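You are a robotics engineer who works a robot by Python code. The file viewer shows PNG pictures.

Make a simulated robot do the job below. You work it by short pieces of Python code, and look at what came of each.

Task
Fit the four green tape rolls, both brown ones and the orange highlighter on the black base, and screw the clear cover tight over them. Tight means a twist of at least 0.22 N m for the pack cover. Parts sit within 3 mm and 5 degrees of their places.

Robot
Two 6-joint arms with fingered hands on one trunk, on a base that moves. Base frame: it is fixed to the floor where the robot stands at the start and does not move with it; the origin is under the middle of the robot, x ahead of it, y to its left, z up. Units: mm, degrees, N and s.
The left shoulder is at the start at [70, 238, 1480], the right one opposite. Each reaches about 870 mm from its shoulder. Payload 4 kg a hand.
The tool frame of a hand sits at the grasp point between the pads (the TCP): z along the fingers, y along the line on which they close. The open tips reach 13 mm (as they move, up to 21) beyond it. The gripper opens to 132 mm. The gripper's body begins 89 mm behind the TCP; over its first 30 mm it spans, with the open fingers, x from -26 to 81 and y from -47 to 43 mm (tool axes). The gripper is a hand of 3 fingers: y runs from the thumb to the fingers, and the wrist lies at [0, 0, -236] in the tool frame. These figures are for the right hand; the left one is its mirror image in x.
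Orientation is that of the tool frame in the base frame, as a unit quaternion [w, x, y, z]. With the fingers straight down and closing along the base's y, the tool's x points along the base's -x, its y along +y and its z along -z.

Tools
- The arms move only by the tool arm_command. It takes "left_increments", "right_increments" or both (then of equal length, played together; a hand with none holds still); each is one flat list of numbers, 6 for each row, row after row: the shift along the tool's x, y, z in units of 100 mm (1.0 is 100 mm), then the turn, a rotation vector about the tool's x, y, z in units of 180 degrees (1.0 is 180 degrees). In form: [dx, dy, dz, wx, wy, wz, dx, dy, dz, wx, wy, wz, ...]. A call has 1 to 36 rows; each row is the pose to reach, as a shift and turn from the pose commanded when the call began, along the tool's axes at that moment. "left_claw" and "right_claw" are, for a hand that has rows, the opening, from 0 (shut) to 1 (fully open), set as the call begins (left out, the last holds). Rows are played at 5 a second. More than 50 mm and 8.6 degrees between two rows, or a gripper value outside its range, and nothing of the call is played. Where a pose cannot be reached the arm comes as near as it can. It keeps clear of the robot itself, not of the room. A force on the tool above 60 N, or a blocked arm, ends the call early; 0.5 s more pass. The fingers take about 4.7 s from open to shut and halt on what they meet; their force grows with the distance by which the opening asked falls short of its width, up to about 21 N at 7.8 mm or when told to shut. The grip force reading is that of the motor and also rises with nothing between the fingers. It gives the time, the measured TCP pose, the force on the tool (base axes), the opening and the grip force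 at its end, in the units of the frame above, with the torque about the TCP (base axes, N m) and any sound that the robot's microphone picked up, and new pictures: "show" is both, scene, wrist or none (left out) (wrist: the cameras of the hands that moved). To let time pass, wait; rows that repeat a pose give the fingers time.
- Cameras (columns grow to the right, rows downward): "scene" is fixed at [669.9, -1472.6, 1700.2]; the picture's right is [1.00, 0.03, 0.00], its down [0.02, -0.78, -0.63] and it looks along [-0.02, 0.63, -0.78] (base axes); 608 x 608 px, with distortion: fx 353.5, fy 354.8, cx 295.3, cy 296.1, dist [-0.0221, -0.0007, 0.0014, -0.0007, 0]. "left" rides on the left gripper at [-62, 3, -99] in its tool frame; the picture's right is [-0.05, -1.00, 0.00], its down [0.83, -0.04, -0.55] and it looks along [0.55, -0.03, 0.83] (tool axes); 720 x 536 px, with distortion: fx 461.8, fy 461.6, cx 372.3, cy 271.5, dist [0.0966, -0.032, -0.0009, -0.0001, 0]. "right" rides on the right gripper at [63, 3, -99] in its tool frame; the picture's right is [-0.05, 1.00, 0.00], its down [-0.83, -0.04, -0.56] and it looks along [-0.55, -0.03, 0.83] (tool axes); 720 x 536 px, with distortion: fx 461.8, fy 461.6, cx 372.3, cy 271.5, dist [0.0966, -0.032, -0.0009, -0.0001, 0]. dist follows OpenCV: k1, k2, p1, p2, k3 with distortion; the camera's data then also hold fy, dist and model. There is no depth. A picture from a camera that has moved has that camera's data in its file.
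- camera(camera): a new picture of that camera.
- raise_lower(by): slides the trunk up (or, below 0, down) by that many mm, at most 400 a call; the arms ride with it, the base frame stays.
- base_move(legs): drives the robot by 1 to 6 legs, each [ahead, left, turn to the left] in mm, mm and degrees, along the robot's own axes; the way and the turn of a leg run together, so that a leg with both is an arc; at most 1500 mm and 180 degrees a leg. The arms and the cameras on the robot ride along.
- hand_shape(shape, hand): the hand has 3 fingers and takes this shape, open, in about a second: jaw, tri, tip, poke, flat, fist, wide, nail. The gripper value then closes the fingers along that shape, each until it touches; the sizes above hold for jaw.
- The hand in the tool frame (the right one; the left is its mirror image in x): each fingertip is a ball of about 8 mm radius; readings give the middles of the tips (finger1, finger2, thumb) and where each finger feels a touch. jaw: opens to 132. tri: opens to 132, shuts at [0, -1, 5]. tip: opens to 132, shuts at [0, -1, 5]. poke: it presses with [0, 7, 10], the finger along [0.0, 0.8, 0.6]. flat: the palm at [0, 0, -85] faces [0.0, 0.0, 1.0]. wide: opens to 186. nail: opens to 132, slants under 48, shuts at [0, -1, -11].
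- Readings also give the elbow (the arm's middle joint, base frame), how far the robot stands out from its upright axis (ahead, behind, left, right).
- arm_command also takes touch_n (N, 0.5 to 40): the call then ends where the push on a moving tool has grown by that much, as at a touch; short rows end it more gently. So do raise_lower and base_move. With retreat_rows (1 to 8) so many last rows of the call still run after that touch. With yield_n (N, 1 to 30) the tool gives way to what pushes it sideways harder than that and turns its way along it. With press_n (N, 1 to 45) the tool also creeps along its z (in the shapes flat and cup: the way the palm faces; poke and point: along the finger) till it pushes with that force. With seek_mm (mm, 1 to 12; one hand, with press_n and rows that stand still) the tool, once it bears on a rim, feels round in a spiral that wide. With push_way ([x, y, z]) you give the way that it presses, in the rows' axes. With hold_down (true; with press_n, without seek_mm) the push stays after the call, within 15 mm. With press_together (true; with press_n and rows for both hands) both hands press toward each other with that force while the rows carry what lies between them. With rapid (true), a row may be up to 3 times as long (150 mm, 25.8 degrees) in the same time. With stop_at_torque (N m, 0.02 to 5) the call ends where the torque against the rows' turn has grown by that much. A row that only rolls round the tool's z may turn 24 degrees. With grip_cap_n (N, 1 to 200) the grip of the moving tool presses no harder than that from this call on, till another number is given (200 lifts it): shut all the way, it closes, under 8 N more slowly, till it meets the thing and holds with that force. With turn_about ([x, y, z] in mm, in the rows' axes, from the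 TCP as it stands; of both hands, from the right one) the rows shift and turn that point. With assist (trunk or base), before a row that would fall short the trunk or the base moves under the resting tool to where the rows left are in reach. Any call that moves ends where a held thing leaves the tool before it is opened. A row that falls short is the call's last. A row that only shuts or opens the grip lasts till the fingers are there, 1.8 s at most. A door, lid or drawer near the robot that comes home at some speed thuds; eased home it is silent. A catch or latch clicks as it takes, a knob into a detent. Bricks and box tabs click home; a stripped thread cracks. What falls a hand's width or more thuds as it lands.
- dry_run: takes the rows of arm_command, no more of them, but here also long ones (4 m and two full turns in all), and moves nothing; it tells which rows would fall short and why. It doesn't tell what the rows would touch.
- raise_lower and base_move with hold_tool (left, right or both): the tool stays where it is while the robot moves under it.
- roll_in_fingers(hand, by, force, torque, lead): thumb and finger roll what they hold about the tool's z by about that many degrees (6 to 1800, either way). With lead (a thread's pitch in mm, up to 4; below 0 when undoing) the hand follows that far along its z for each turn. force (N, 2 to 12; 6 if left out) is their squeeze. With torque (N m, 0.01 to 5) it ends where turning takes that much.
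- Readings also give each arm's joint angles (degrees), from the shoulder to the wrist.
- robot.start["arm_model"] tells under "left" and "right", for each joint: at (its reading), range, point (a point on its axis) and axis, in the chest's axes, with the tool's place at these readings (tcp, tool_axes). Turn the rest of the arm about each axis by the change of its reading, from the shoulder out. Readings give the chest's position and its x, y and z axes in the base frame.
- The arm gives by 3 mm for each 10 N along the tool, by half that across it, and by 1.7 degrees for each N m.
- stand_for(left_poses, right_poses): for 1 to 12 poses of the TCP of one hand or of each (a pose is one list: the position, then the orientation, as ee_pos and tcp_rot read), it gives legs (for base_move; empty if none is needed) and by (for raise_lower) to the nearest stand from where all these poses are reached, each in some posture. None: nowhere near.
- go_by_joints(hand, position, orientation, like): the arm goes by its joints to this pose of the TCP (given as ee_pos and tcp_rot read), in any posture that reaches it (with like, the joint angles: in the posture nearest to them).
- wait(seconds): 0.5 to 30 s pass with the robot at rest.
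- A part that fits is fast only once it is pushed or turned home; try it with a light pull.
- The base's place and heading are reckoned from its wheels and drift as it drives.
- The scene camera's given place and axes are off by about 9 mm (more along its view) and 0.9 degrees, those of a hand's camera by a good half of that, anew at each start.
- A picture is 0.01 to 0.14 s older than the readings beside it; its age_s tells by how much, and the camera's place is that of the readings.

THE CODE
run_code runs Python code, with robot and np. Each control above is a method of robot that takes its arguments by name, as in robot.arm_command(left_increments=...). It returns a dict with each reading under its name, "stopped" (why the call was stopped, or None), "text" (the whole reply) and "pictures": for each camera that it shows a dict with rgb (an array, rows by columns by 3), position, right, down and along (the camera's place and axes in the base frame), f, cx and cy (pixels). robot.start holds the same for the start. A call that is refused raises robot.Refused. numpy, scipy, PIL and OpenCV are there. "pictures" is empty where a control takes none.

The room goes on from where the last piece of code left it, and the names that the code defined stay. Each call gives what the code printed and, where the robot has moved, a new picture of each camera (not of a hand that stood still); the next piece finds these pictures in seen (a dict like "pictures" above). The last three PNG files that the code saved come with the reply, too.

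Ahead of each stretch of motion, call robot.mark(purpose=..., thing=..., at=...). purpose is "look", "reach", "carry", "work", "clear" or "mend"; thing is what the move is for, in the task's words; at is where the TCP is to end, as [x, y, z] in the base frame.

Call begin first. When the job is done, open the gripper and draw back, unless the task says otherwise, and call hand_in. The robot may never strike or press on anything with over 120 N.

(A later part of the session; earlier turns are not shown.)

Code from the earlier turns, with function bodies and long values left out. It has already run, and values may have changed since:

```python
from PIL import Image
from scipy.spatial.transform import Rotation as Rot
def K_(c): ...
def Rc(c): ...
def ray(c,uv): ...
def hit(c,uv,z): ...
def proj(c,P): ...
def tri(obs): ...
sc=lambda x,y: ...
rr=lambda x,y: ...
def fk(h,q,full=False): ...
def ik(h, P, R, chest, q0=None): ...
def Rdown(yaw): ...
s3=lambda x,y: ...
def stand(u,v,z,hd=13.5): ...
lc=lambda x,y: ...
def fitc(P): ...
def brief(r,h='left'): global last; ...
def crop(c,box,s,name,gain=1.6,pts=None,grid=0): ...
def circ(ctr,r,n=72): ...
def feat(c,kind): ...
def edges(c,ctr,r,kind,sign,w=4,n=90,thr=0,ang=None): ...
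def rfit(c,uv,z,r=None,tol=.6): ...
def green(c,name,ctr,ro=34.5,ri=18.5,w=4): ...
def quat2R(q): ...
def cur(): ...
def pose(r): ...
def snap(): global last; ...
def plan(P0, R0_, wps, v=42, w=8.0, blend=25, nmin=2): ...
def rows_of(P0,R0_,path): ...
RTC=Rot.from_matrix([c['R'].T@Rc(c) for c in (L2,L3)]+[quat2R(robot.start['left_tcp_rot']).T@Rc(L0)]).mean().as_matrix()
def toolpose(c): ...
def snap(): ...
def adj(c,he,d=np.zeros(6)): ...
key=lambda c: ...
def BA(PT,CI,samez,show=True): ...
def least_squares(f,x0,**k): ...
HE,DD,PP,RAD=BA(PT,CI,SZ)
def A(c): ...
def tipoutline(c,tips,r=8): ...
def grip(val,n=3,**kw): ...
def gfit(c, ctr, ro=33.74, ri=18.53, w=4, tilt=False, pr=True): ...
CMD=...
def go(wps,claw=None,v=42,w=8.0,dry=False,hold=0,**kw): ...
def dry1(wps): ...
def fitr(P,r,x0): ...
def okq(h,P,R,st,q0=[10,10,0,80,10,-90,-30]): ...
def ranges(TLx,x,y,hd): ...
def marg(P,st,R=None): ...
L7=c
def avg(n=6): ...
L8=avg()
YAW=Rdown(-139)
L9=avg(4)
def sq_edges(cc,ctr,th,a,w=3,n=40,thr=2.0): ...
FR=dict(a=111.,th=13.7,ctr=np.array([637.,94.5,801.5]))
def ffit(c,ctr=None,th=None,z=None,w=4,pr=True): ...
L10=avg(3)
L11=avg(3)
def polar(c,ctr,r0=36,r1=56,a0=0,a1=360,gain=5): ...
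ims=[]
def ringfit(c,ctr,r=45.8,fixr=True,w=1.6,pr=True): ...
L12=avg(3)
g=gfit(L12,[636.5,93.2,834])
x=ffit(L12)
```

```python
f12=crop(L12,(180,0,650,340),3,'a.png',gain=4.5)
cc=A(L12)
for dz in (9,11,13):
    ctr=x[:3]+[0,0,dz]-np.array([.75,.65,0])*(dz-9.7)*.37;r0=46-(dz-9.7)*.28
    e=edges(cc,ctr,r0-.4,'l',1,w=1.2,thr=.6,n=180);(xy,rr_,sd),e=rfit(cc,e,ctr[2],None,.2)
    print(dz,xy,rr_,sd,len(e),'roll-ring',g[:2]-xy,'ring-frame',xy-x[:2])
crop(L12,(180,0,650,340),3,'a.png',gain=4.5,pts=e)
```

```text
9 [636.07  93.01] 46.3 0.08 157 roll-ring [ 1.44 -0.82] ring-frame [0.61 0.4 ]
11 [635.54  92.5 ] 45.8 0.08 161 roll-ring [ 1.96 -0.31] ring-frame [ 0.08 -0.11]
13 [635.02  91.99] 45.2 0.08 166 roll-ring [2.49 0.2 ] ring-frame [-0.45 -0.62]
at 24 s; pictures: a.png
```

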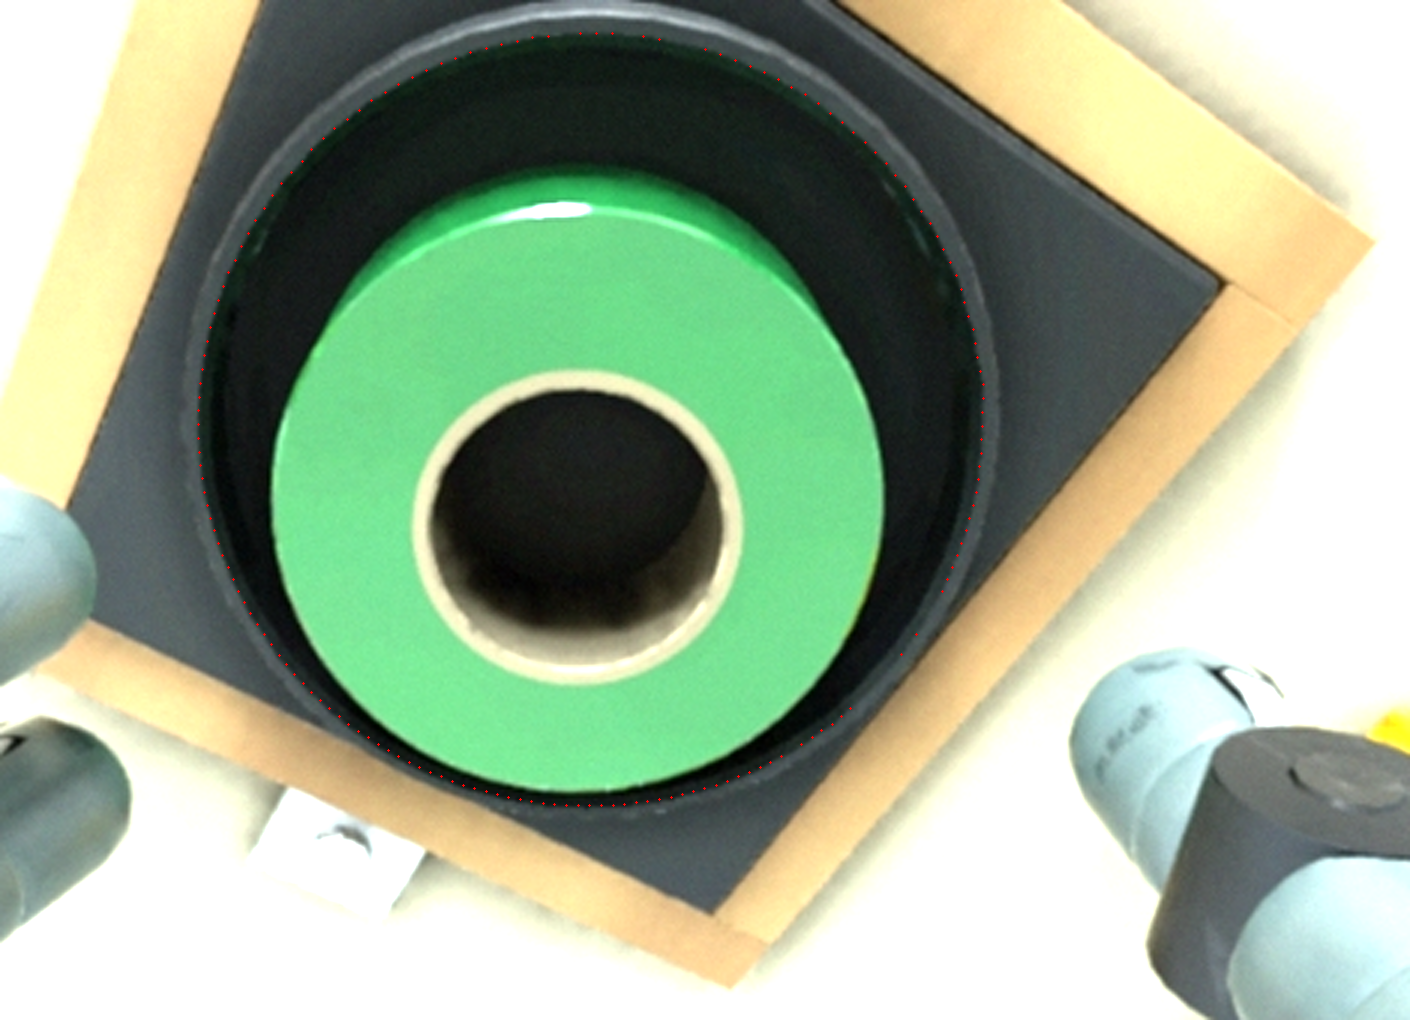

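```python
HE[:3]+=RTC.T@np.array([0,0,-3.5]);ZT=797.5;FR['ctr']=np.array([635.5,92.6,810.5])
def ringfit(c,ctr,pr=True):
    cc=A(c);ctr=np.array(ctr,float)
    e=edges(cc,ctr,45.4,'l',1,w=1.2,thr=.6,n=180);(xy,rr_,sd),e=rfit(cc,e,ctr[2],45.8,.2)
    if pr: print('ring',xy,rr_,sd,len(e),'ring-frame',xy-ctr[:2])
    return xy
def check(c,gz=None):
    g=gfit(c,c['P']+c['R']@[-.3,-1.9,-5] if gz is None else np.r_[FR['ctr'][:2],gz]);x=ffit(c)
    try: k=ringfit(c,x[:3]+[0,0,11])
    except Exception as e: k=x[:2];print('no ring')
    print('  roll-frame',g-x[:3],'roll-ring',g[:2]-k);return g,x
robot.mark(purpose='mend',thing='green tape roll',at=[637,91,837])
g,x=check(L12,835)
d=g-(L12['P']+L12['R']@[-.2,-1.7,0]);d[2]=0
go([(np.r_[CMD[0][:2]+d[:2],837.3],CMD[1])],v=20,claw=.57)
r=grip(0,n=1,grip_cap_n=8)
c=avg(2);g,x=check(c,835)
```

```text
green [637.51  92.18 835.04] tool [-1.81  1.18 44.2 ] n [90, 120] rms 0.13 | free [637.46  92.15 835.33] [0.39 0.46] 0.13
frame [635.48  92.6  810.91  13.77 107.6 ] n [38 40 19 23] rms 0.13
ring [635.7   92.63] 45.9 0.05 175 ring-frame [0.23 0.02]
  roll-frame [ 2.03 -0.42 24.13] roll-ring [ 1.81 -0.44]
t 25.7 stop None pos [640.9, 91.0, 838.7] rot [0.001, 0.937, 0.349, -0.001] F [0.2, -0.6, 0.1] T [0.02, 0.0, 0.05] w 74.0 gf 0.1 
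  tips [[-12.4, 45.6, 5.0], [12.8, 45.5, 5.3], [0.1, -47.1, 4.5]] q [-3.2, -4.9, 0.0, 105.3, -4.8, -102.0, -29.8] chest [194.0, 29.8, 1360.9] [190.8, 27.9, -20.6]
  at [640.07  90.23 837.13] off [ 1.    0.67 -0.17] [-0.14  0.03  0.1 ]
t 27.0 stop None pos [640.9, 91.1, 838.6] rot [0.001, 0.937, 0.349, -0.001] F [0.0, 0.3, -0.4] T [-0.02, 0.01, -0.01] w 61.2 gf 8.1 
  tips [[-11.5, 38.7, 5.7], [12.4, 38.1, 4.4], [-0.2, -39.4, 4.7]] q [-3.2, -5.0, 0.0, 105.3, -4.8, -101.9, -29.8] chest [194.1, 29.8, 1360.9] [190.8, 27.9, -20.6]
['left_touch: [[-9.1, 33.1, 4.7], [9.8, 32.5, 4.8], [-0.1, -33.5, 4.5]]']
same pose [0. 0. 0.] img diff 4.00974208817026
green [639.35  89.66 833.47] tool [-0.84  0.01  3.57] n [76, 120] rms 0.15 | free [639.34  89.57 833.69] [ 0.59 -0.03] 0.13
frame [635.41  91.99 808.96  13.64 107.6 ] n [13 30 22 17] rms 0.19
ring [635.75  92.1 ] 46.0 0.07 114 ring-frame [0.33 0.1 ]
  roll-frame [ 3.94 -2.34 24.51] roll-ring [ 3.61 -2.44]
at 27 s; pictures: scene, left
```

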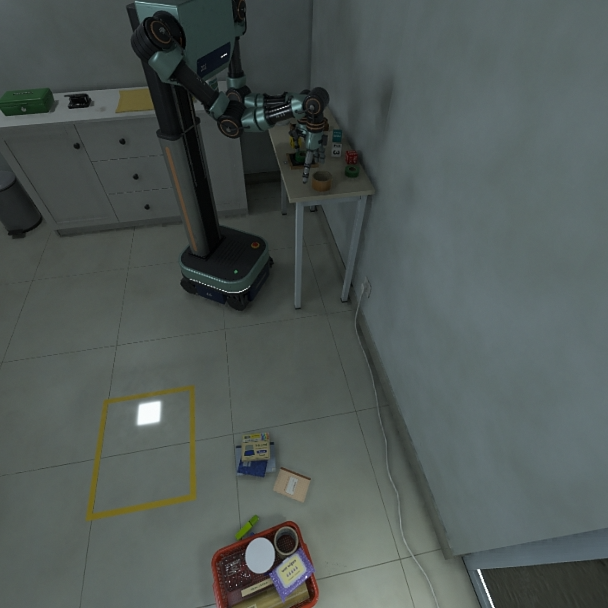

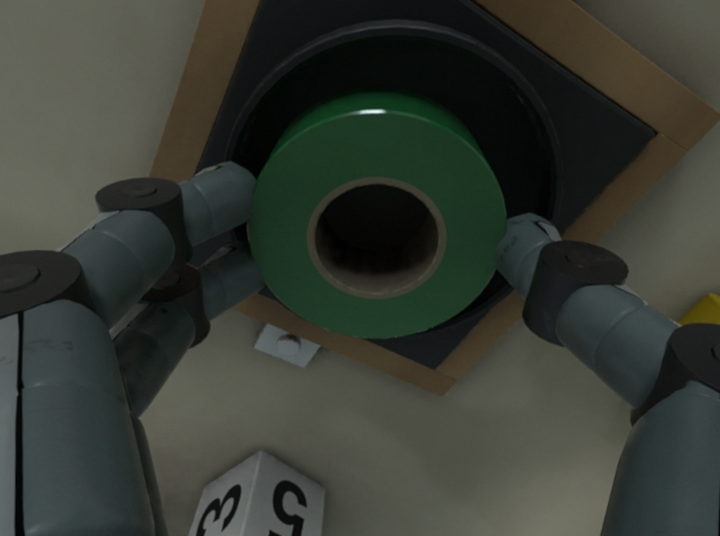

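```python
def shift(d,v=3,**kw): return go([(CMD[0]+np.array(d,float),CMD[1].copy())],v=v,**kw)
shift([-3.7,2.4,-.5])
c=avg(2);g,x=check(c,835)
```

```text
t 27.7 stop None pos [637.3, 91.4, 838.2] rot [0.002, 0.937, 0.349, 0.0] F [-0.4, 0.4, 2.4] T [-0.02, -0.01, -0.01] w 61.1 gf 8.0 
  tips [[-11.5, 38.7, 5.7], [12.4, 38.1, 4.4], [-0.2, -39.4, 4.7]] q [-3.9, -4.9, 0.0, 105.9, -4.7, -101.7, -29.9] chest [193.7, 29.7, 1361.0] [190.8, 27.9, -20.6]
  >> ['left_touch: [[-9.0, 32.7, 5.1], [10.3, 32.3, 5.0], [0.1, -33.3, 3.7]]']
  at [635.89  92.52 838.63] off [0.17 0.32 1.89] [-0.2  -0.2   0.16]
same pose [0. 0. 0.] img diff 6.503591417910448
green [635.17  92.06 835.26] tool [-0.83 -0.14  3.37] n [73, 120] rms 0.14 | free [635.1   92.03 835.48] [0.12 0.45] 0.13
frame [634.14  93.18 811.12  13.83 107.6 ] n [16 30 23 19] rms 0.24
ring [634.17  93.43] 46.0 0.08 126 ring-frame [0.03 0.24]
  roll-frame [ 1.04 -1.12 24.14] roll-ring [ 1.   -1.36]
at 28 s; pictures: scene, left
```

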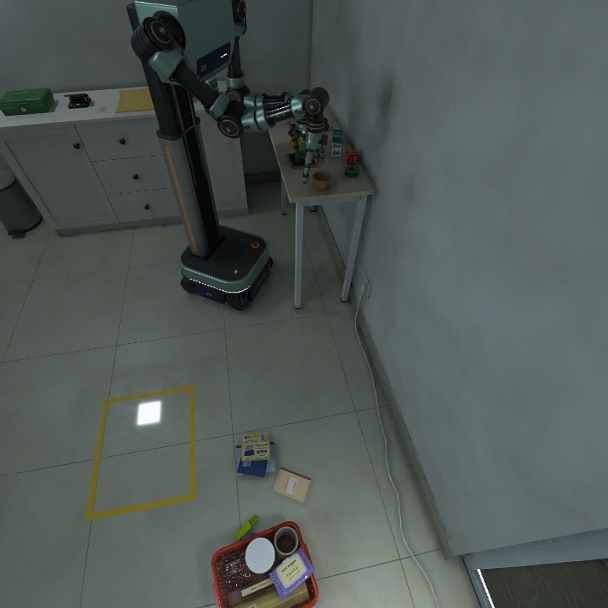

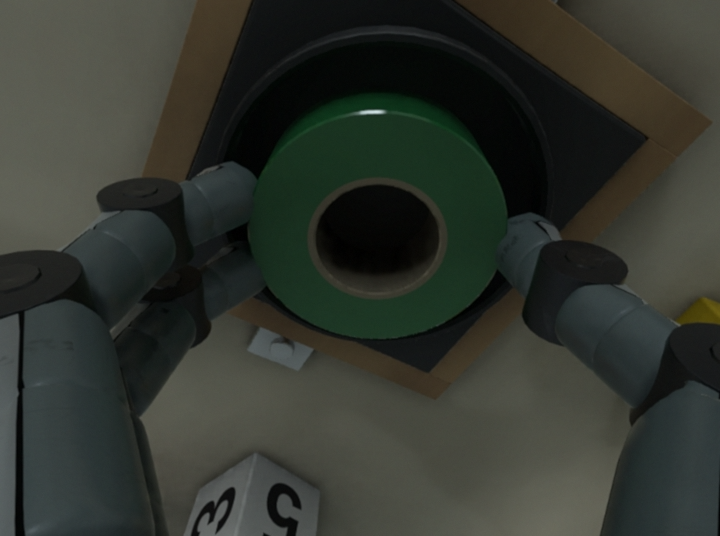

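```python
shift([-1.1,1.4,.6])
c=avg(2);g,x=check(c,835)
```

```text
t 28.3 stop None pos [635.3, 94.5, 837.6] rot [0.002, 0.937, 0.349, 0.0] F [0.1, 0.5, 2.3] T [0.03, -0.05, 0.02] w 60.7 gf 8.2 
  tips [[-11.5, 38.7, 5.7], [12.4, 38.1, 4.4], [-0.2, -39.4, 4.7]] q [-4.3, -4.7, 0.0, 106.3, -4.5, -101.8, -29.8] chest [193.7, 29.6, 1360.9] [190.8, 27.9, -20.6]
  >> ['left_touch: [[-9.7, 33.1, 4.4], [10.1, 31.8, 5.3], [0.7, -32.8, 3.9]]']
  at [634.09  95.53 837.58] off [-0.59  1.82 -0.42] [-0.1  -0.17  0.05]
same pose [0. 0. 0.] img diff 7.681376969320066
green [633.33  95.04 834.29] tool [-0.89 -0.14  3.29] n [75, 120] rms 0.13 | free [633.27  95.02 834.46] [0.05 0.39] 0.13
frame [634.38  94.57 810.28  13.85 107.6 ] n [17 30 23 19] rms 0.32
ring [634.24  94.94] 45.9 0.08 141 ring-frame [-0.14  0.37]
  roll-frame [-1.04  0.47 24.01] roll-ring [-0.9  0.1]
at 28 s; pictures: scene
```

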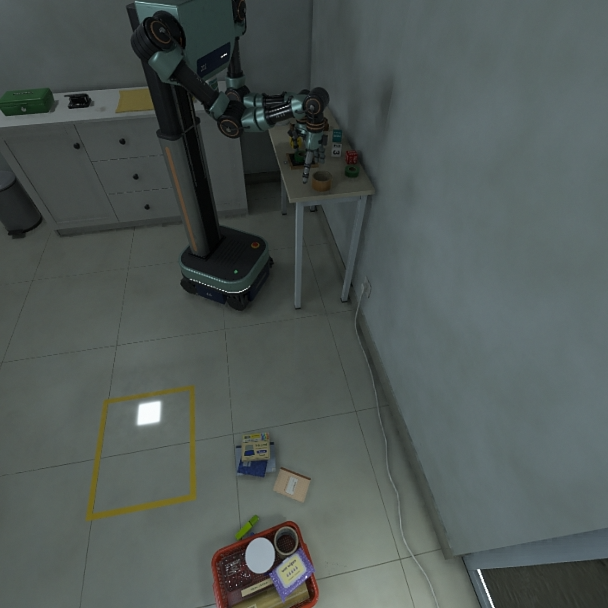

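```python
robot.mark(purpose='clear',thing='green tape roll',at=[636,100,880])
r=grip(0.66,n=1)
c=avg(2);g,x=check(c,835)
W=[((635,96,880),YAW),((690,400,880),YAW),((680,560,872),YAW),((616,696,862),YAW)]
_=go(W+[((614,702,817),YAW)],dry=True)
```

```text
t 29.7 stop None pos [636.1, 93.9, 837.8] rot [0.001, 0.937, 0.349, -0.001] F [-0.4, 0.2, -0.6] T [0.0, -0.02, 0.02] w 83.4 gf 0.0 
  tips [[-12.4, 51.1, 5.2], [12.5, 52.3, 5.4], [0.0, -52.5, 4.1]] q [-4.3, -4.7, 0.0, 106.3, -4.6, -101.8, -29.8] chest [194.0, 29.8, 1360.9] [190.8, 27.9, -20.6]
[]
same pose [0. 0. 0.] img diff 6.1752884881149805
green [634.3   92.65 833.8 ] tool [-0.6   1.26  2.64] n [89, 120] rms 0.14 | free [634.24  92.63 834.  ] [0.14 0.43] 0.13
frame [634.84  91.86 810.15  13.72 107.6 ] n [21 34 23 17] rms 0.29
ring [635.28  91.87] 45.7 0.07 149 ring-frame [0.44 0.01]
  roll-frame [-0.54  0.79 23.65] roll-ring [-0.98  0.78]
19 rows: left hand would fall short: row 11, 12, 13, 14, 15, 16, 17, 18, 19 (row 11: the arm can't take that pose from this posture; short by 10.0 mm and 0.0 degrees; another posture of the arm reaches the last pose; with assist the robot looks for a place from which the rows are in reach)
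left fingertips at the last pose, as now bent (base frame): [[638.0, 655.0, 811.0], [656.0, 670.0, 811.0], [578.0, 741.0, 812.0]]
at 30 s; pictures: scene, left
```

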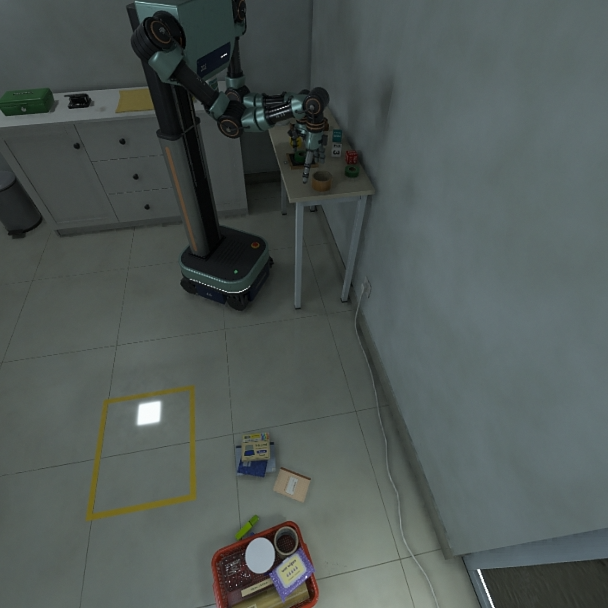

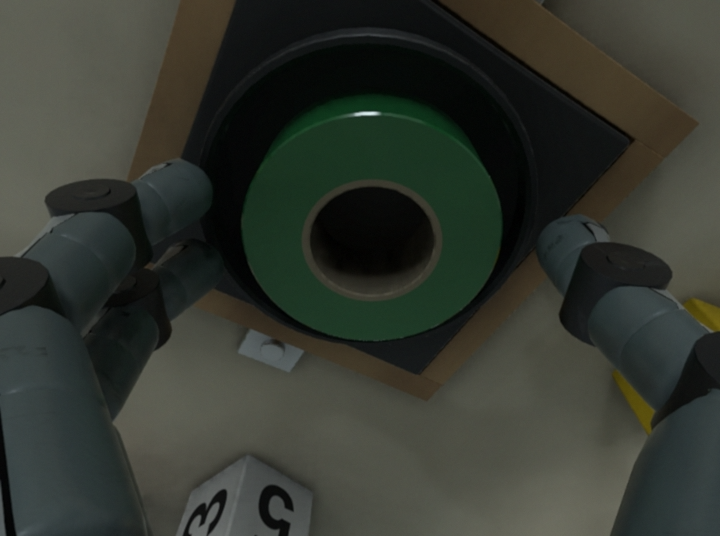

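```python
def chest(): 
    a=np.array(last['chest axes']);return (*last['chest position'],np.degrees(np.arctan2(a[0][1],a[0][0])))
def trace(wps,ch=None,P0=None):
    q=last['left_joint angles'];ch=ch or chest()
    for P,R in plan(*(P0 or CMD),wps):
        q,e,mg=ik('left',P,R,ch,q);print(np.round(P),np.round(q),round(e,1))
for W in ([((635,96,875),YAW),((730,330,865),YAW),((735,540,858),YAW),((616,698,848),YAW)],):
    trace(W+[((614,702,817),YAW)])
    _=go(W+[((614,702,817),YAW)],dry=True)
```

```text
[635.  95. 848.] [  -4.   -5.    0.  107.   -4. -103.  -30.] 0.0
[639. 107. 865.] [  -3.   -2.    0.  109.   -2. -106.  -29.] 0.0
[651. 136. 873.] [  -3.    6.    0.  110.    6. -108.  -26.] 0.0
[666. 173. 872.] [  -3.   15.    0.  109.   16. -106.  -23.] 0.0
[682. 211. 870.] [  -3.   24.    0.  107.   24. -102.  -22.] 0.0
[697. 249. 868.] [ -4.  32.   0. 103.  32. -98. -21.] 0.0
[712. 286. 867.] [ -4.  38.   0.  99.  38. -93. -23.] 0.0
[725. 325. 865.] [ -5.  44.   0.  95.  44. -89. -25.] 0.0
[731. 364. 864.] [ -6.  50.   0.  90.  50. -84. -28.] 0.0
[732. 405. 863.] [ -9.  55.   0.  86.  55. -79. -32.] 0.0
[733. 445. 861.] [-11.  59.   0.  81.  61. -75. -36.] 0.0
[734. 486. 860.] [-12.  62.   0.  75.  65. -72. -43.] 0.0
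[731. 526. 858.] [-12.  63.   0.  68.  69. -70. -49.] 0.0
[718. 561. 857.] [-15.  66.   0.  64.  75. -66. -55.] 0.0
[694. 594. 855.] [-22.  70.   0.  61.  83. -61. -60.] 0.0
[670. 627. 853.] [-29.  72.   0.  58.  92. -57. -66.] 0.0
[645. 659. 850.] [-33.  73.   0.  53.  99. -55. -74.] 0.0
[625. 687. 842.] [-29.  70.   0.  45.  99. -56. -82.] 0.0
[615. 700. 827.] [-20.  65.   0.  36.  93. -59. -88.] 0.0
[614. 702. 817.] [-15.  63.   0.  31.  89. -60. -91.] 0.0
20 rows: every row is in reach
left fingertips at the last pose, as now bent (base frame): [[638.0, 655.0, 811.0], [656.0, 670.0, 811.0], [578.0, 741.0, 812.0]]
at 30 s; pictures: scene
```

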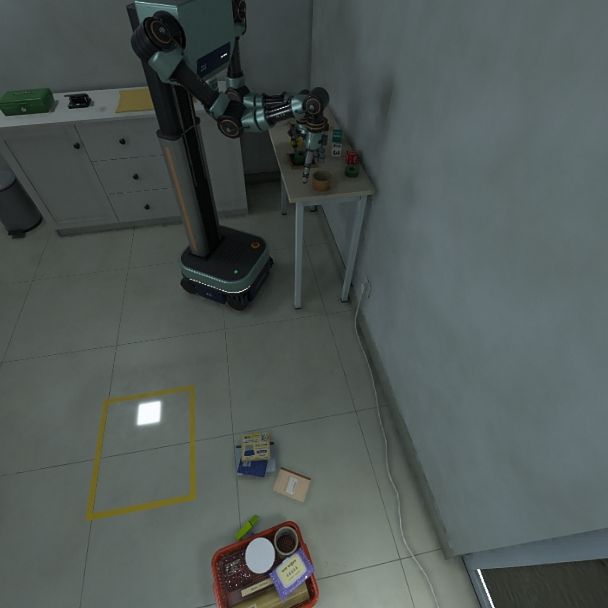

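```python
robot.mark(purpose='reach',thing='green tape roll',at=[614,702,817])
go([((635,96,880),YAW),((730,330,872),YAW),((735,530,865),YAW),((618,695,852),YAW)],claw=.68)
c=avg(2);L13=c
```

```text
t 34.7 stop None pos [617.0, 694.7, 851.2] rot [0.001, 0.937, 0.349, -0.001] F [0.5, 0.1, 0.2] T [0.01, 0.0, 0.0] w 88.8 gf 0.0 
  tips [[-12.9, 52.6, 5.0], [12.4, 53.1, 5.2], [0.7, -53.9, 4.7]] q [-39.6, 74.4, 0.0, 48.3, 110.2, -52.2, -83.0] chest [194.5, 31.7, 1359.0] [190.8, 27.9, -20.6]
  at [616.64 694.6  849.8 ] off [-1.36 -0.4  -2.2 ] [-0.1   0.16 -0.14]
same pose [0. 0. 0.] img diff 9.2461762368712
at 35 s; pictures: scene, left
```

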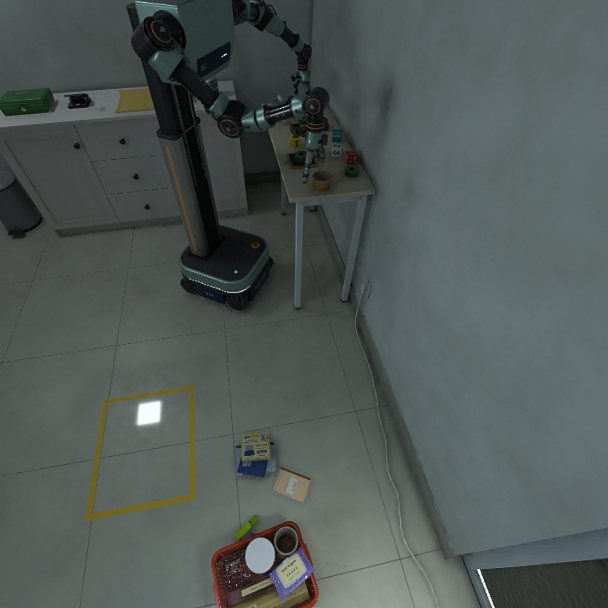

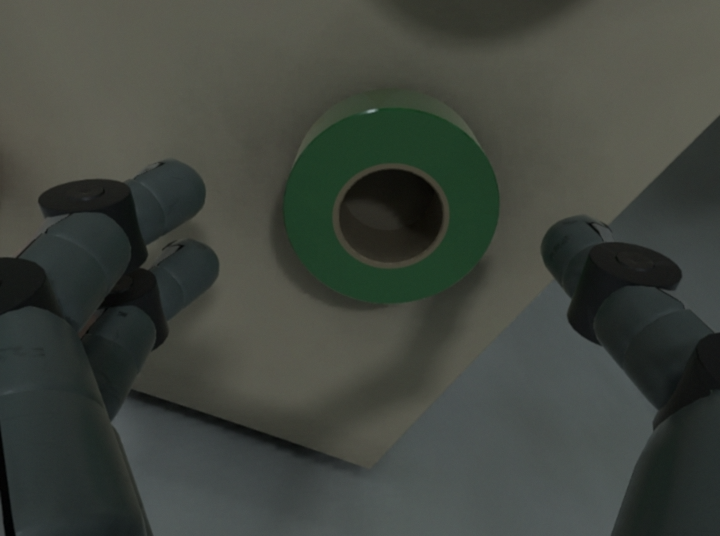

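```python
def pick_green(c,uv):
    g=gfit(c,hit(A(c),uv,ZT+23.5))
    d=g-(c['P']+c['R']@[-.4,-.5,-4]);print('move',d)
    dxy=np.r_[d[:2],d[2]*.3];P0=CMD[0].copy()
    go([(P0+dxy,CMD[1].copy()),(P0+d,CMD[1].copy())],v=18)
    grip(0,n=1,grip_cap_n=10)
    c=snap();return gfit(c,c['P']+c['R']@[-.4,-1,-4])
g=pick_green(L13,(391,215))
```

```text
green [616.82 701.39 821.52] tool [ 4.67 -5.   28.27] n [119, 120] rms 0.13 | free [616.78 701.33 821.73] [0.27 0.24] 0.12
move [  0.8    6.66 -32.28]
t 35.9 stop None pos [618.8, 700.3, 818.7] rot [0.001, 0.937, 0.349, -0.001] F [-1.0, -0.1, 0.3] T [0.01, 0.0, -0.04] w 88.8 gf 0.0 
  tips [[-12.9, 52.6, 5.0], [12.4, 53.1, 5.2], [0.7, -53.9, 4.7]] q [-17.7, 64.2, 0.0, 33.8, 91.7, -59.3, -89.3] chest [194.6, 31.7, 1359.0] [190.8, 27.9, -20.6]
  at [618.21 700.93 818.11] off [-0.11 -0.59 -0.84] [-0.16  0.12 -0.1 ]
t 37.8 stop None pos [618.8, 700.7, 818.9] rot [0.001, 0.937, 0.35, -0.001] F [-0.9, 0.2, -0.3] T [0.01, 0.03, 0.0] w 60.7 gf 9.6 
  tips [[-12.0, 37.3, 4.7], [12.0, 36.1, 5.2], [-0.4, -41.9, 4.1]] q [-17.8, 64.2, 0.0, 33.9, 91.7, -59.2, -89.3] chest [194.5, 31.8, 1359.0] [190.8, 27.9, -20.6]
['left_touch: [[-10.3, 31.5, 4.9], [10.0, 30.5, 4.9], [0.2, -35.3, 4.5]]']
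green [616.15 702.49 821.64] tool [-0.87 -2.25 -3.25] n [116, 120] rms 0.15 | free [616.11 702.45 821.8 ] [0.15 0.27] 0.14
at 38 s; pictures: scene, left
```

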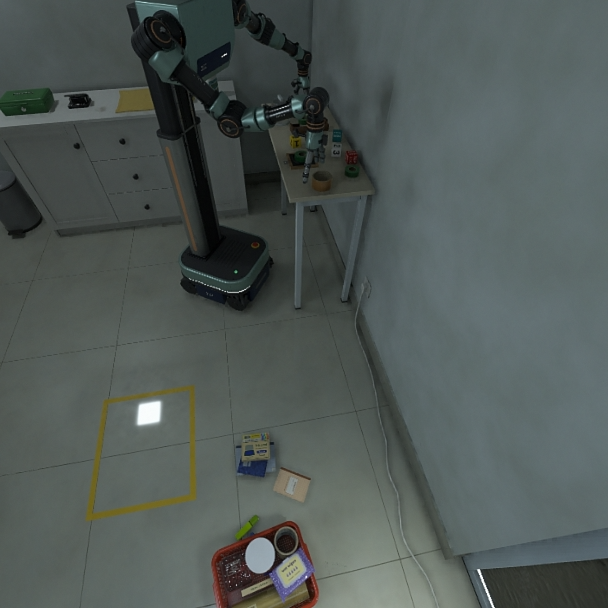

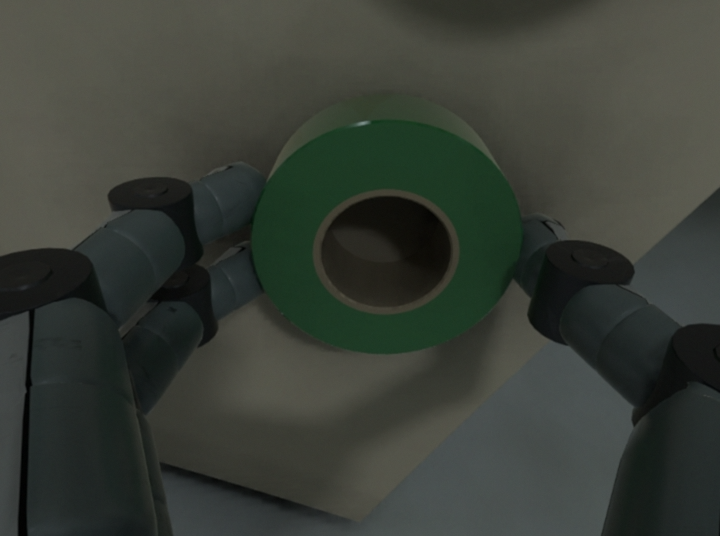

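```python
BC=np.array([635.0,92.8])
off=YAW@np.array([-.87,-2.25,0]);T=BC-off[:2]
robot.mark(purpose='carry',thing='green tape roll',at=[float(T[0]),float(T[1]),855.5])
W=[((622,694,846),YAW),((735,540,868),YAW),((730,330,878),YAW),((T[0],T[1],878),YAW),((T[0],T[1],861),YAW)]
_=go(W,dry=True)
go(W)
c=avg(2);g,x=check(c)
```

```text
19 rows: every row is in reach
left fingertips at the last pose, as now bent (base frame): [[654.0, 56.0, 856.0], [672.0, 72.0, 856.0], [611.0, 123.0, 857.0]]
t 42.8 stop None pos [639.0, 92.2, 861.6] rot [0.0, 0.936, 0.352, 0.0] F [0.2, 0.2, -1.5] T [0.0, 0.02, 0.0] w 60.7 gf 10.1 
  tips [[-12.0, 37.3, 4.7], [12.0, 36.1, 5.2], [0.1, -40.9, 4.1]] q [-3.1, -5.6, 0.0, 109.1, -5.9, -105.8, -30.2] chest [194.8, 29.1, 1360.1] [190.8, 27.9, -20.6]
  >> ['left_touch: [[-9.6, 31.2, 5.2], [9.8, 31.5, 4.9], [0.4, -35.2, 4.3]]']
  at [638.44  91.95 859.16] off [ 1.31  0.28 -1.84] [ 0.27 -0.07  0.13]
same pose [0. 0. 0.] img diff 0.9190462617468215
green [636.64  92.9  862.25] tool [-0.73 -1.91 -3.08] n [83, 120] rms 0.14 | free [636.65  92.87 862.29] [ 0.2  -0.06] 0.14
frame [635.86  92.95 809.29  13.71 107.6 ] n [ 2 14 21 22] rms 0.09
ring [636.4   92.71] 45.8 0.06 100 ring-frame [ 0.54 -0.24]
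  roll-frame [ 0.78 -0.06 52.95] roll-ring [0.24 0.18]
at 43 s; pictures: scene, left
```

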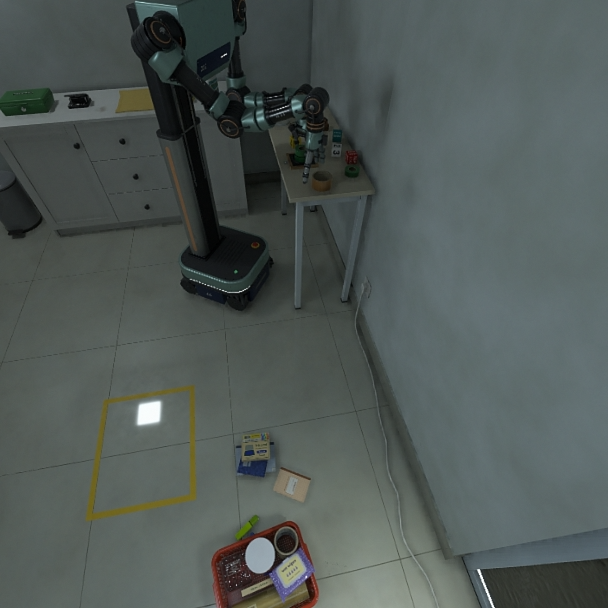

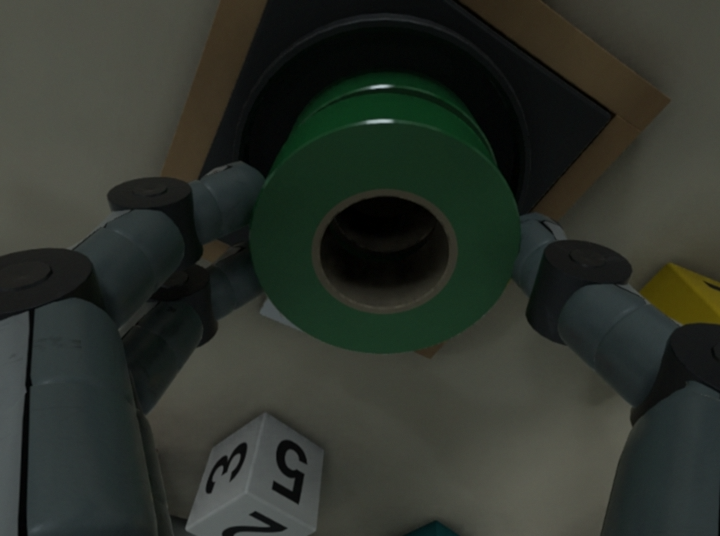

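```python
def setdown(dxy,dz,tn=2.5):
    P0=CMD[0].copy();R=CMD[1].copy()
    return go([(P0+np.r_[dxy,-dz*.3],R),(P0+np.r_[dxy,-dz-3],R)],v=2.2,touch_n=tn)
setdown([-.6,.2],5)
c=avg(2);g,x=check(c)
if last['stopped'] and np.linalg.norm((g-x[:3])[:2]-[.4,0])<1.4 and abs(g[2]-x[2]-48)<1.5:
    robot.mark(purpose='clear',thing='green tape roll',at=[637,92,885])
    grip(.66,n=1);c=avg(2);g,x=check(c)
```

```text
t 44.5 stop stopped in row 6 (left hand): the force on the tool changed by as much as was asked; the commanded pose now lies on the row's line, as far along as the tool got pos [638.0, 92.5, 855.4] rot [0.0, 0.936, 0.352, 0.0] F [0.7, -0.1, -0.2] T [0.0, -0.01, 0.0] w 60.7 gf 9.6 
  tips [[-12.0, 37.3, 4.7], [12.0, 36.1, 5.2], [0.1, -40.9, 4.1]] q [-3.3, -5.5, 0.0, 108.4, -5.7, -104.9, -30.1] chest [194.7, 29.0, 1360.1] [190.8, 27.9, -20.6]
  >> ["stopped in row 6 (left hand): the force on the tool changed by as much as was asked; the commanded pose now lies on the row's line, as far along as the tool got", 'left_touch: [[-9.7, 30.1, 4.7], [9.7, 30.9, 5.2], [0.5, -34.4, 4.8]]']
  at [637.34  92.63 854.8 ] off [0.35 0.66 2.45] [ 0.07 -0.07  0.15]
same pose [0. 0. 0.] img diff 4.975170156163626
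green [635.54  93.62 857.89] tool [-0.69 -1.94 -3.09] n [85, 120] rms 0.17 | free [635.48  93.57 858.15] [0.3  0.41] 0.16
frame [635.04  93.03 810.12  13.77 107.6 ] n [ 2 13 22 22] rms 0.09
ring [635.53  92.78] 45.8 0.06 99 ring-frame [ 0.48 -0.25]
  roll-frame [ 0.5   0.59 47.76] roll-ring [0.01 0.84]
t 45.7 stop None pos [638.0, 92.6, 855.3] rot [0.0, 0.936, 0.352, 0.0] F [0.3, 0.8, -0.3] T [0.0, 0.03, -0.01] w 85.7 gf 0.1 
  tips [[-11.5, 51.2, 6.3], [12.3, 50.8, 5.5], [0.1, -53.5, 3.0]] q [-3.3, -5.5, 0.0, 108.4, -5.7, -104.9, -30.1] chest [194.7, 29.0, 1360.1] [190.8, 27.9, -20.6]
[]
same pose [0. 0. 0.] img diff 5.028890270867882
green [635.49  93.56 857.93] tool [-0.79 -1.84 -3.31] n [89, 120] rms 0.17 | free [635.42  93.5  858.22] [0.36 0.46] 0.15
frame [635.14  92.95 810.22  13.89 107.6 ] n [ 4 16 22 20] rms 0.1
ring [635.58  92.67] 45.8 0.06 109 ring-frame [ 0.44 -0.28]
  roll-frame [ 0.35  0.61 47.71] roll-ring [-0.09  0.89]
at 46 s; pictures: scene, left
```

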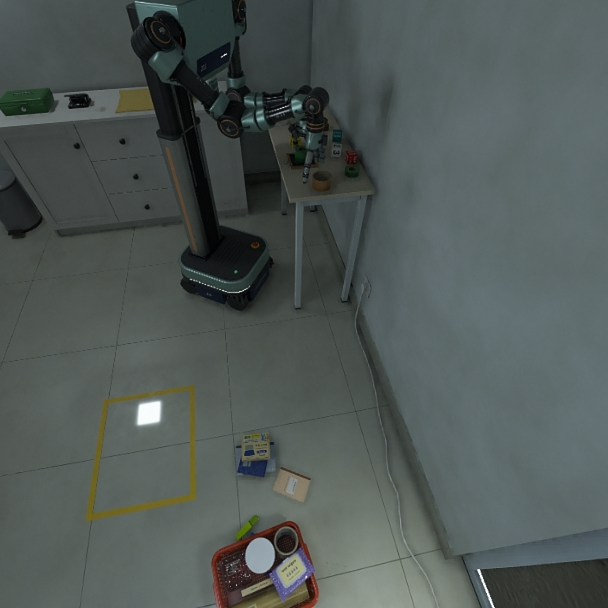

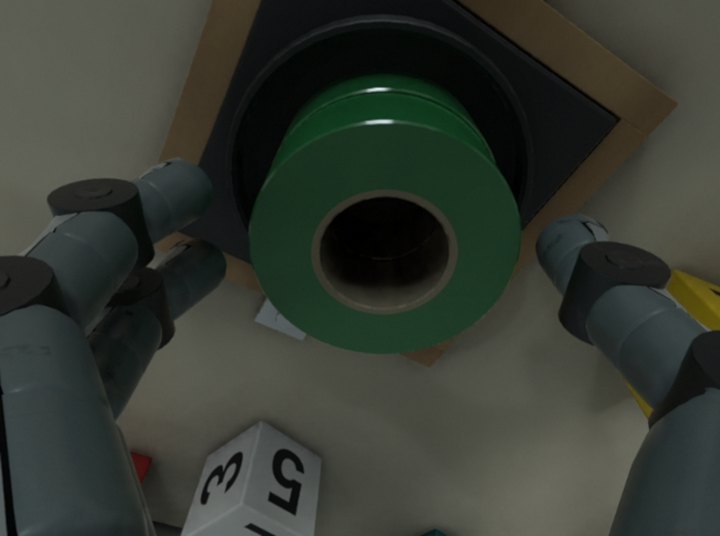

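```python
def resync():
    c=snap();CMD[:]=[(c['P']+np.array(last['left_ee_pos']))/2,Rot.from_matrix([c['R'],quat2R(last['left_tcp_rot'])]).mean().as_matrix()];return c
r=robot.raise_lower(by=60);brief(r);c=resync();L14=avg(2);check(L14,858)
Y3=Rdown(-122)
W=[((690,380,880),Y3),((634,500,850),Y3)]
_=go(W+[((633,500,817),Y3)],dry=True)
trace(W+[((633,500,817),Y3)])
```

```text
t 47.0 stop None pos [637.1, 92.3, 915.6] rot [-0.001, 0.936, 0.352, -0.001] F [-0.2, -0.6, -0.9] T [0.0, 0.0, -0.01] w 85.6 gf 0.1 
  tips [[-11.5, 51.2, 6.3], [11.7, 51.2, 4.6], [0.1, -53.5, 3.0]] q [-3.3, -5.6, 0.0, 108.3, -5.9, -104.8, -30.1] chest [194.5, 29.6, 1420.3] [190.8, 27.9, -20.6]
same pose [0. 0. 0.] img diff 3.6904919845218354
green [636.77  93.54 858.03] tool [ 0.03 -1.58 55.52] n [87, 120] rms 0.14 | free [636.71  93.47 858.47] [0.59 0.63] 0.12
frame [636.58  92.99 810.4   13.74 107.6 ] n [20 27 19 28] rms 0.09
ring [637.    92.82] 45.8 0.06 113 ring-frame [ 0.42 -0.16]
  roll-frame [ 0.19  0.55 47.63] roll-ring [-0.23  0.71]
14 rows: every row is in reach
left fingertips at the last pose, as now bent (base frame): [[672.0, 461.0, 811.0], [684.0, 482.0, 812.0], [589.0, 527.0, 813.0]]
[639. 102. 913.] [  -3.   -3.    0.  108.   -3. -105.  -29.] 0.0
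[644. 128. 910.] [  -4.    3.    0.  108.    3. -104.  -25.] 0.0
[651. 166. 906.] [  -6.   12.    0.  108.   12. -102.  -20.] 0.0
[658. 204. 901.] [ -7.  20.   0. 107.  20. -98. -16.] 0.0
[665. 242. 897.] [ -9.  28.   0. 105.  28. -94. -13.] 0.0
[672. 280. 892.] [-11.  36.   0. 102.  35. -89. -10.] 0.0
[679. 319. 887.] [-13.  42.   0.  98.  41. -83.  -9.] 0.0
[684. 357. 883.] [-15.  48.   0.  94.  47. -78. -10.] 0.0
[681. 393. 876.] [-18.  52.   0.  91.  52. -72. -11.] 0.0
[668. 428. 868.] [-24.  57.   0.  88.  58. -65. -13.] 0.0
[651. 463. 859.] [-29.  61.   0.  85.  63. -59. -16.] 0.0
[639. 489. 844.] [-31.  60.   0.  81.  66. -55. -22.] 0.0
[633. 500. 826.] [-28.  57.   0.  76.  65. -55. -26.] 0.0
[633. 500. 817.] [-27.  55.   0.  74.  63. -55. -27.] 0.0
at 47 s; pictures: scene, right, left
```

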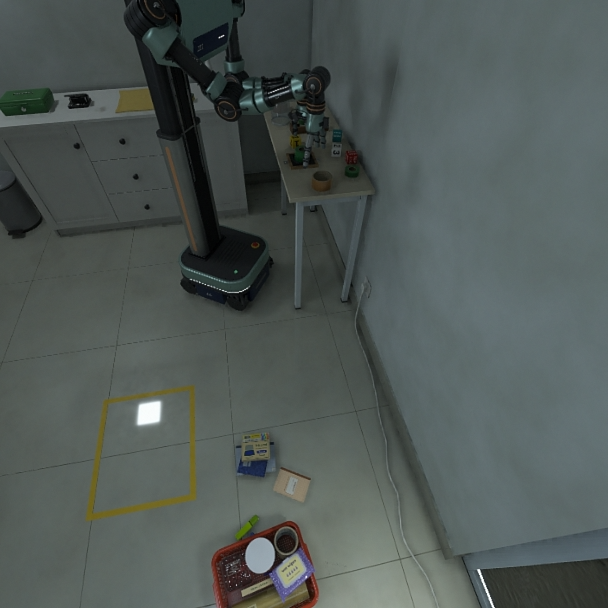

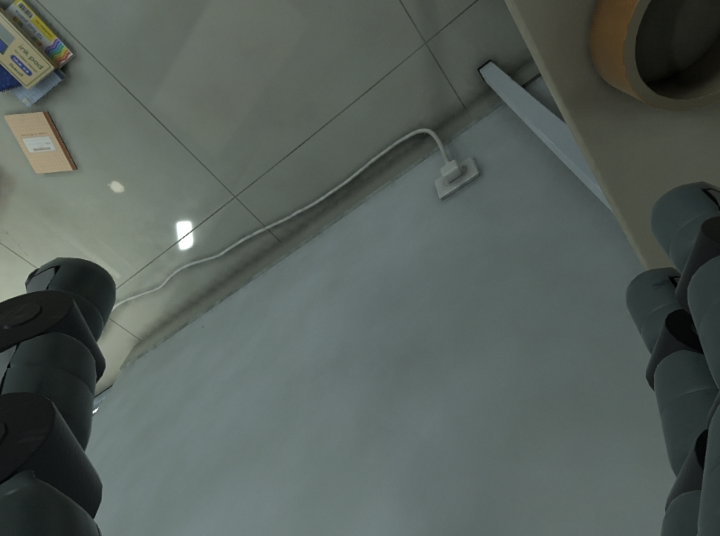

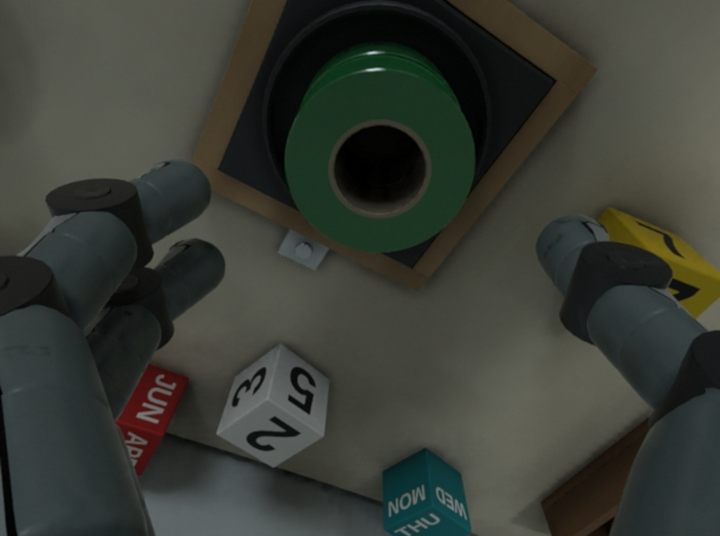

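```python
robot.mark(purpose='reach',thing='green tape roll',at=[633,500,817])
go([((685,390,890),Y3),((635,500,858),Y3)])
c=avg(2);L15=c
```

```text
t 50.6 stop None pos [636.3, 498.5, 858.1] rot [0.003, 0.875, 0.484, 0.001] F [-0.3, -0.4, -0.1] T [-0.01, 0.0, -0.01] w 85.5 gf 0.0 
  tips [[-11.5, 51.2, 6.3], [11.7, 51.2, 4.6], [0.1, -53.5, 3.0]] q [-37.7, 67.6, 0.0, 83.6, 72.6, -49.6, -19.4] chest [194.4, 33.0, 1419.7] [190.8, 27.9, -20.6]
  at [637.71 499.97 858.07] off [ 2.71 -0.03  0.07] [-0.22 -0.33 -0.15]
same pose [0. 0. 0.] img diff 7.265338239358762
at 51 s; pictures: scene, left
```

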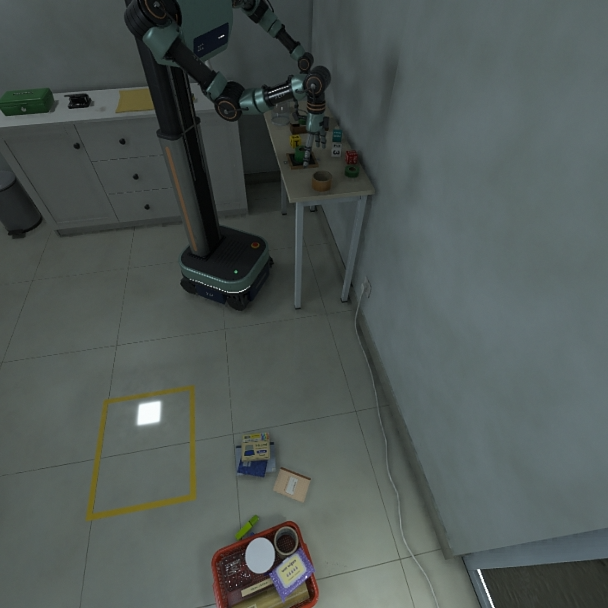

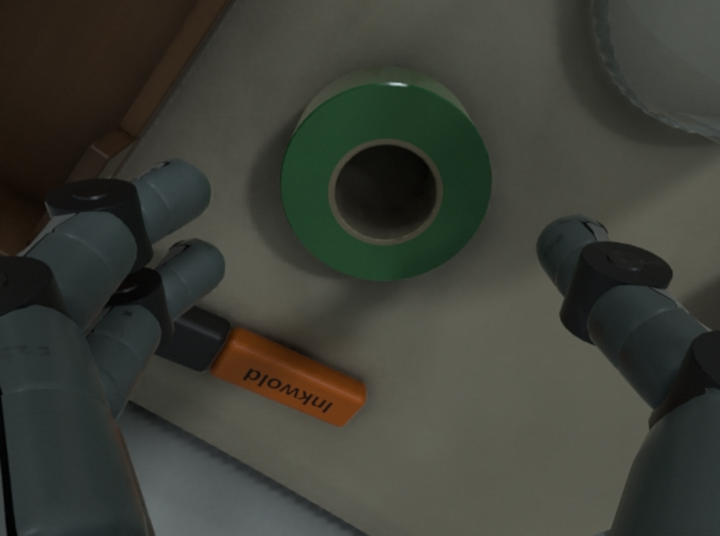

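```python
CMD[1]=Rot.from_rotvec(np.radians([-.1,-.2,0])).as_matrix()@CMD[1]
def pick_green(c,uv,R):
    g=gfit(c,hit(A(c),uv,ZT+23.5))
    d=g-(c['P']+R@[-.4,-1.,-4]);print('move',d)
    dxy=np.r_[d[:2],d[2]*.3];P0=CMD[0].copy()
    go([(P0+dxy,R),(P0+d,R)],v=18)
    grip(0,n=1,grip_cap_n=10)
    c=snap();g=gfit(c,c['P']+c['R']@[-.4,-1,-4]);return c,c['R'].T@(g-c['P'])
L16,gt=pick_green(L15,(385,192),Y3)
```

```text
green [635.26 501.45 822.47] tool [-0.05 -3.11 35.58] n [117, 120] rms 0.13 | free [635.2  501.41 822.69] [-0.09  0.49] 0.12
move [ -1.4    1.29 -39.6 ]
t 52.2 stop None pos [632.9, 499.4, 818.3] rot [0.0, 0.875, 0.484, 0.0] F [1.2, 0.3, 0.1] T [0.0, 0.0, -0.01] w 85.5 gf 0.1 
  tips [[-11.5, 51.2, 6.3], [11.7, 51.2, 4.6], [0.1, -53.5, 3.0]] q [-28.2, 56.4, 0.0, 75.7, 64.1, -54.6, -26.2] chest [194.3, 32.8, 1419.7] [190.8, 27.9, -20.6]
  at [634.13 501.11 816.2 ] off [-0.43 -0.17 -2.23] [ 0.03  0.06 -0.14]
t 54.2 stop None pos [632.7, 499.5, 818.0] rot [0.0, 0.875, 0.484, 0.0] F [0.0, -0.3, 0.0] T [0.0, -0.03, 0.0] w 61.0 gf 10.4 
  tips [[-12.0, 37.4, 5.0], [11.7, 36.9, 5.0], [0.5, -41.8, 4.5]] q [-28.3, 56.4, 0.0, 75.7, 64.1, -54.5, -26.2] chest [194.4, 33.0, 1419.7] [190.8, 27.9, -20.6]
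['left_touch: [[-10.1, 31.2, 4.8], [10.2, 31.7, 5.6], [-0.8, -35.5, 4.1]]']
green [633.34 502.82 819.71] tool [ 0.99 -1.42 -3.81] n [110, 120] rms 0.16 | free [633.27 502.76 819.93] [-0.07  0.46] 0.15
at 54 s; pictures: scene, left
```

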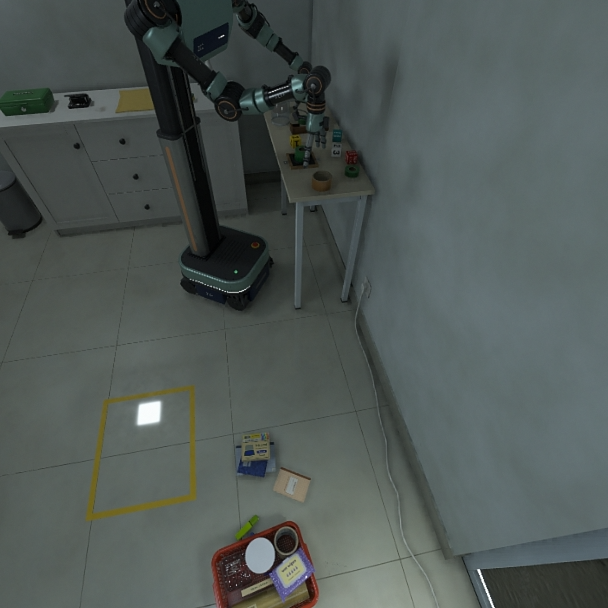

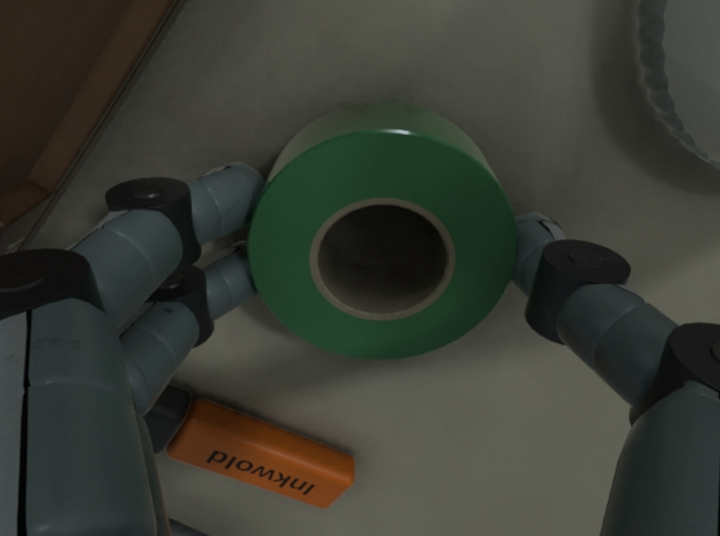

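```python
BC=np.array([635.8,92.8])
off=YAW@np.r_[gt[:2],0];T=BC-off[:2]
robot.mark(purpose='carry',thing='green tape roll',at=[float(T[0]),float(T[1]),878])
W=[((637,501,872),Y3),((680,390,898),Y3),((T[0],T[1],903),YAW),((T[0],T[1],884),YAW)]
_=go(W,dry=True)
t=robot.dry_run(left_increments=rows_of(*CMD,plan(*CMD,W)))['text']
if 'every row' in t:
    go(W);c=avg(2);g,x=check(c)
```

```text
14 rows: every row is in reach
left fingertips at the last pose, as now bent (base frame): [[652.0, 54.0, 879.0], [670.0, 70.0, 879.0], [610.0, 121.0, 880.0]]
t 58.0 stop None pos [637.8, 91.3, 885.9] rot [0.0, 0.936, 0.351, 0.001] F [-0.9, 0.2, -1.8] T [-0.03, -0.01, 0.0] w 60.9 gf 9.8 
  tips [[-12.0, 37.4, 5.0], [11.7, 36.9, 5.0], [0.5, -41.8, 4.5]] q [-4.0, -5.5, 0.0, 103.9, -5.7, -99.5, -29.7] chest [195.5, 29.4, 1420.6] [190.8, 27.9, -20.6]
  >> ['left_touch: [[-10.4, 31.0, 5.4], [9.5, 30.6, 4.8], [0.5, -34.7, 3.4]]']
  at [636.48  90.73 886.76] off [ 0.5  -0.34  2.76] [ 0.23 -0.24  0.07]
same pose [0. 0. 0.] img diff 3.3002876243781096
green [636.21  92.67 890.47] tool [ 1.09 -1.64 -3.71] n [88, 120] rms 0.18 | free [636.11  92.63 890.72] [0.11 0.5 ] 0.17
frame [635.65  93.34 811.54  13.65 107.6 ] n [ 0 15 22 24] rms 0.06
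ring [636.16  93.14] 45.8 0.07 99 ring-frame [ 0.5 -0.2]
  roll-frame [ 0.56 -0.67 78.94] roll-ring [ 0.05 -0.47]
at 58 s; pictures: scene, left
```

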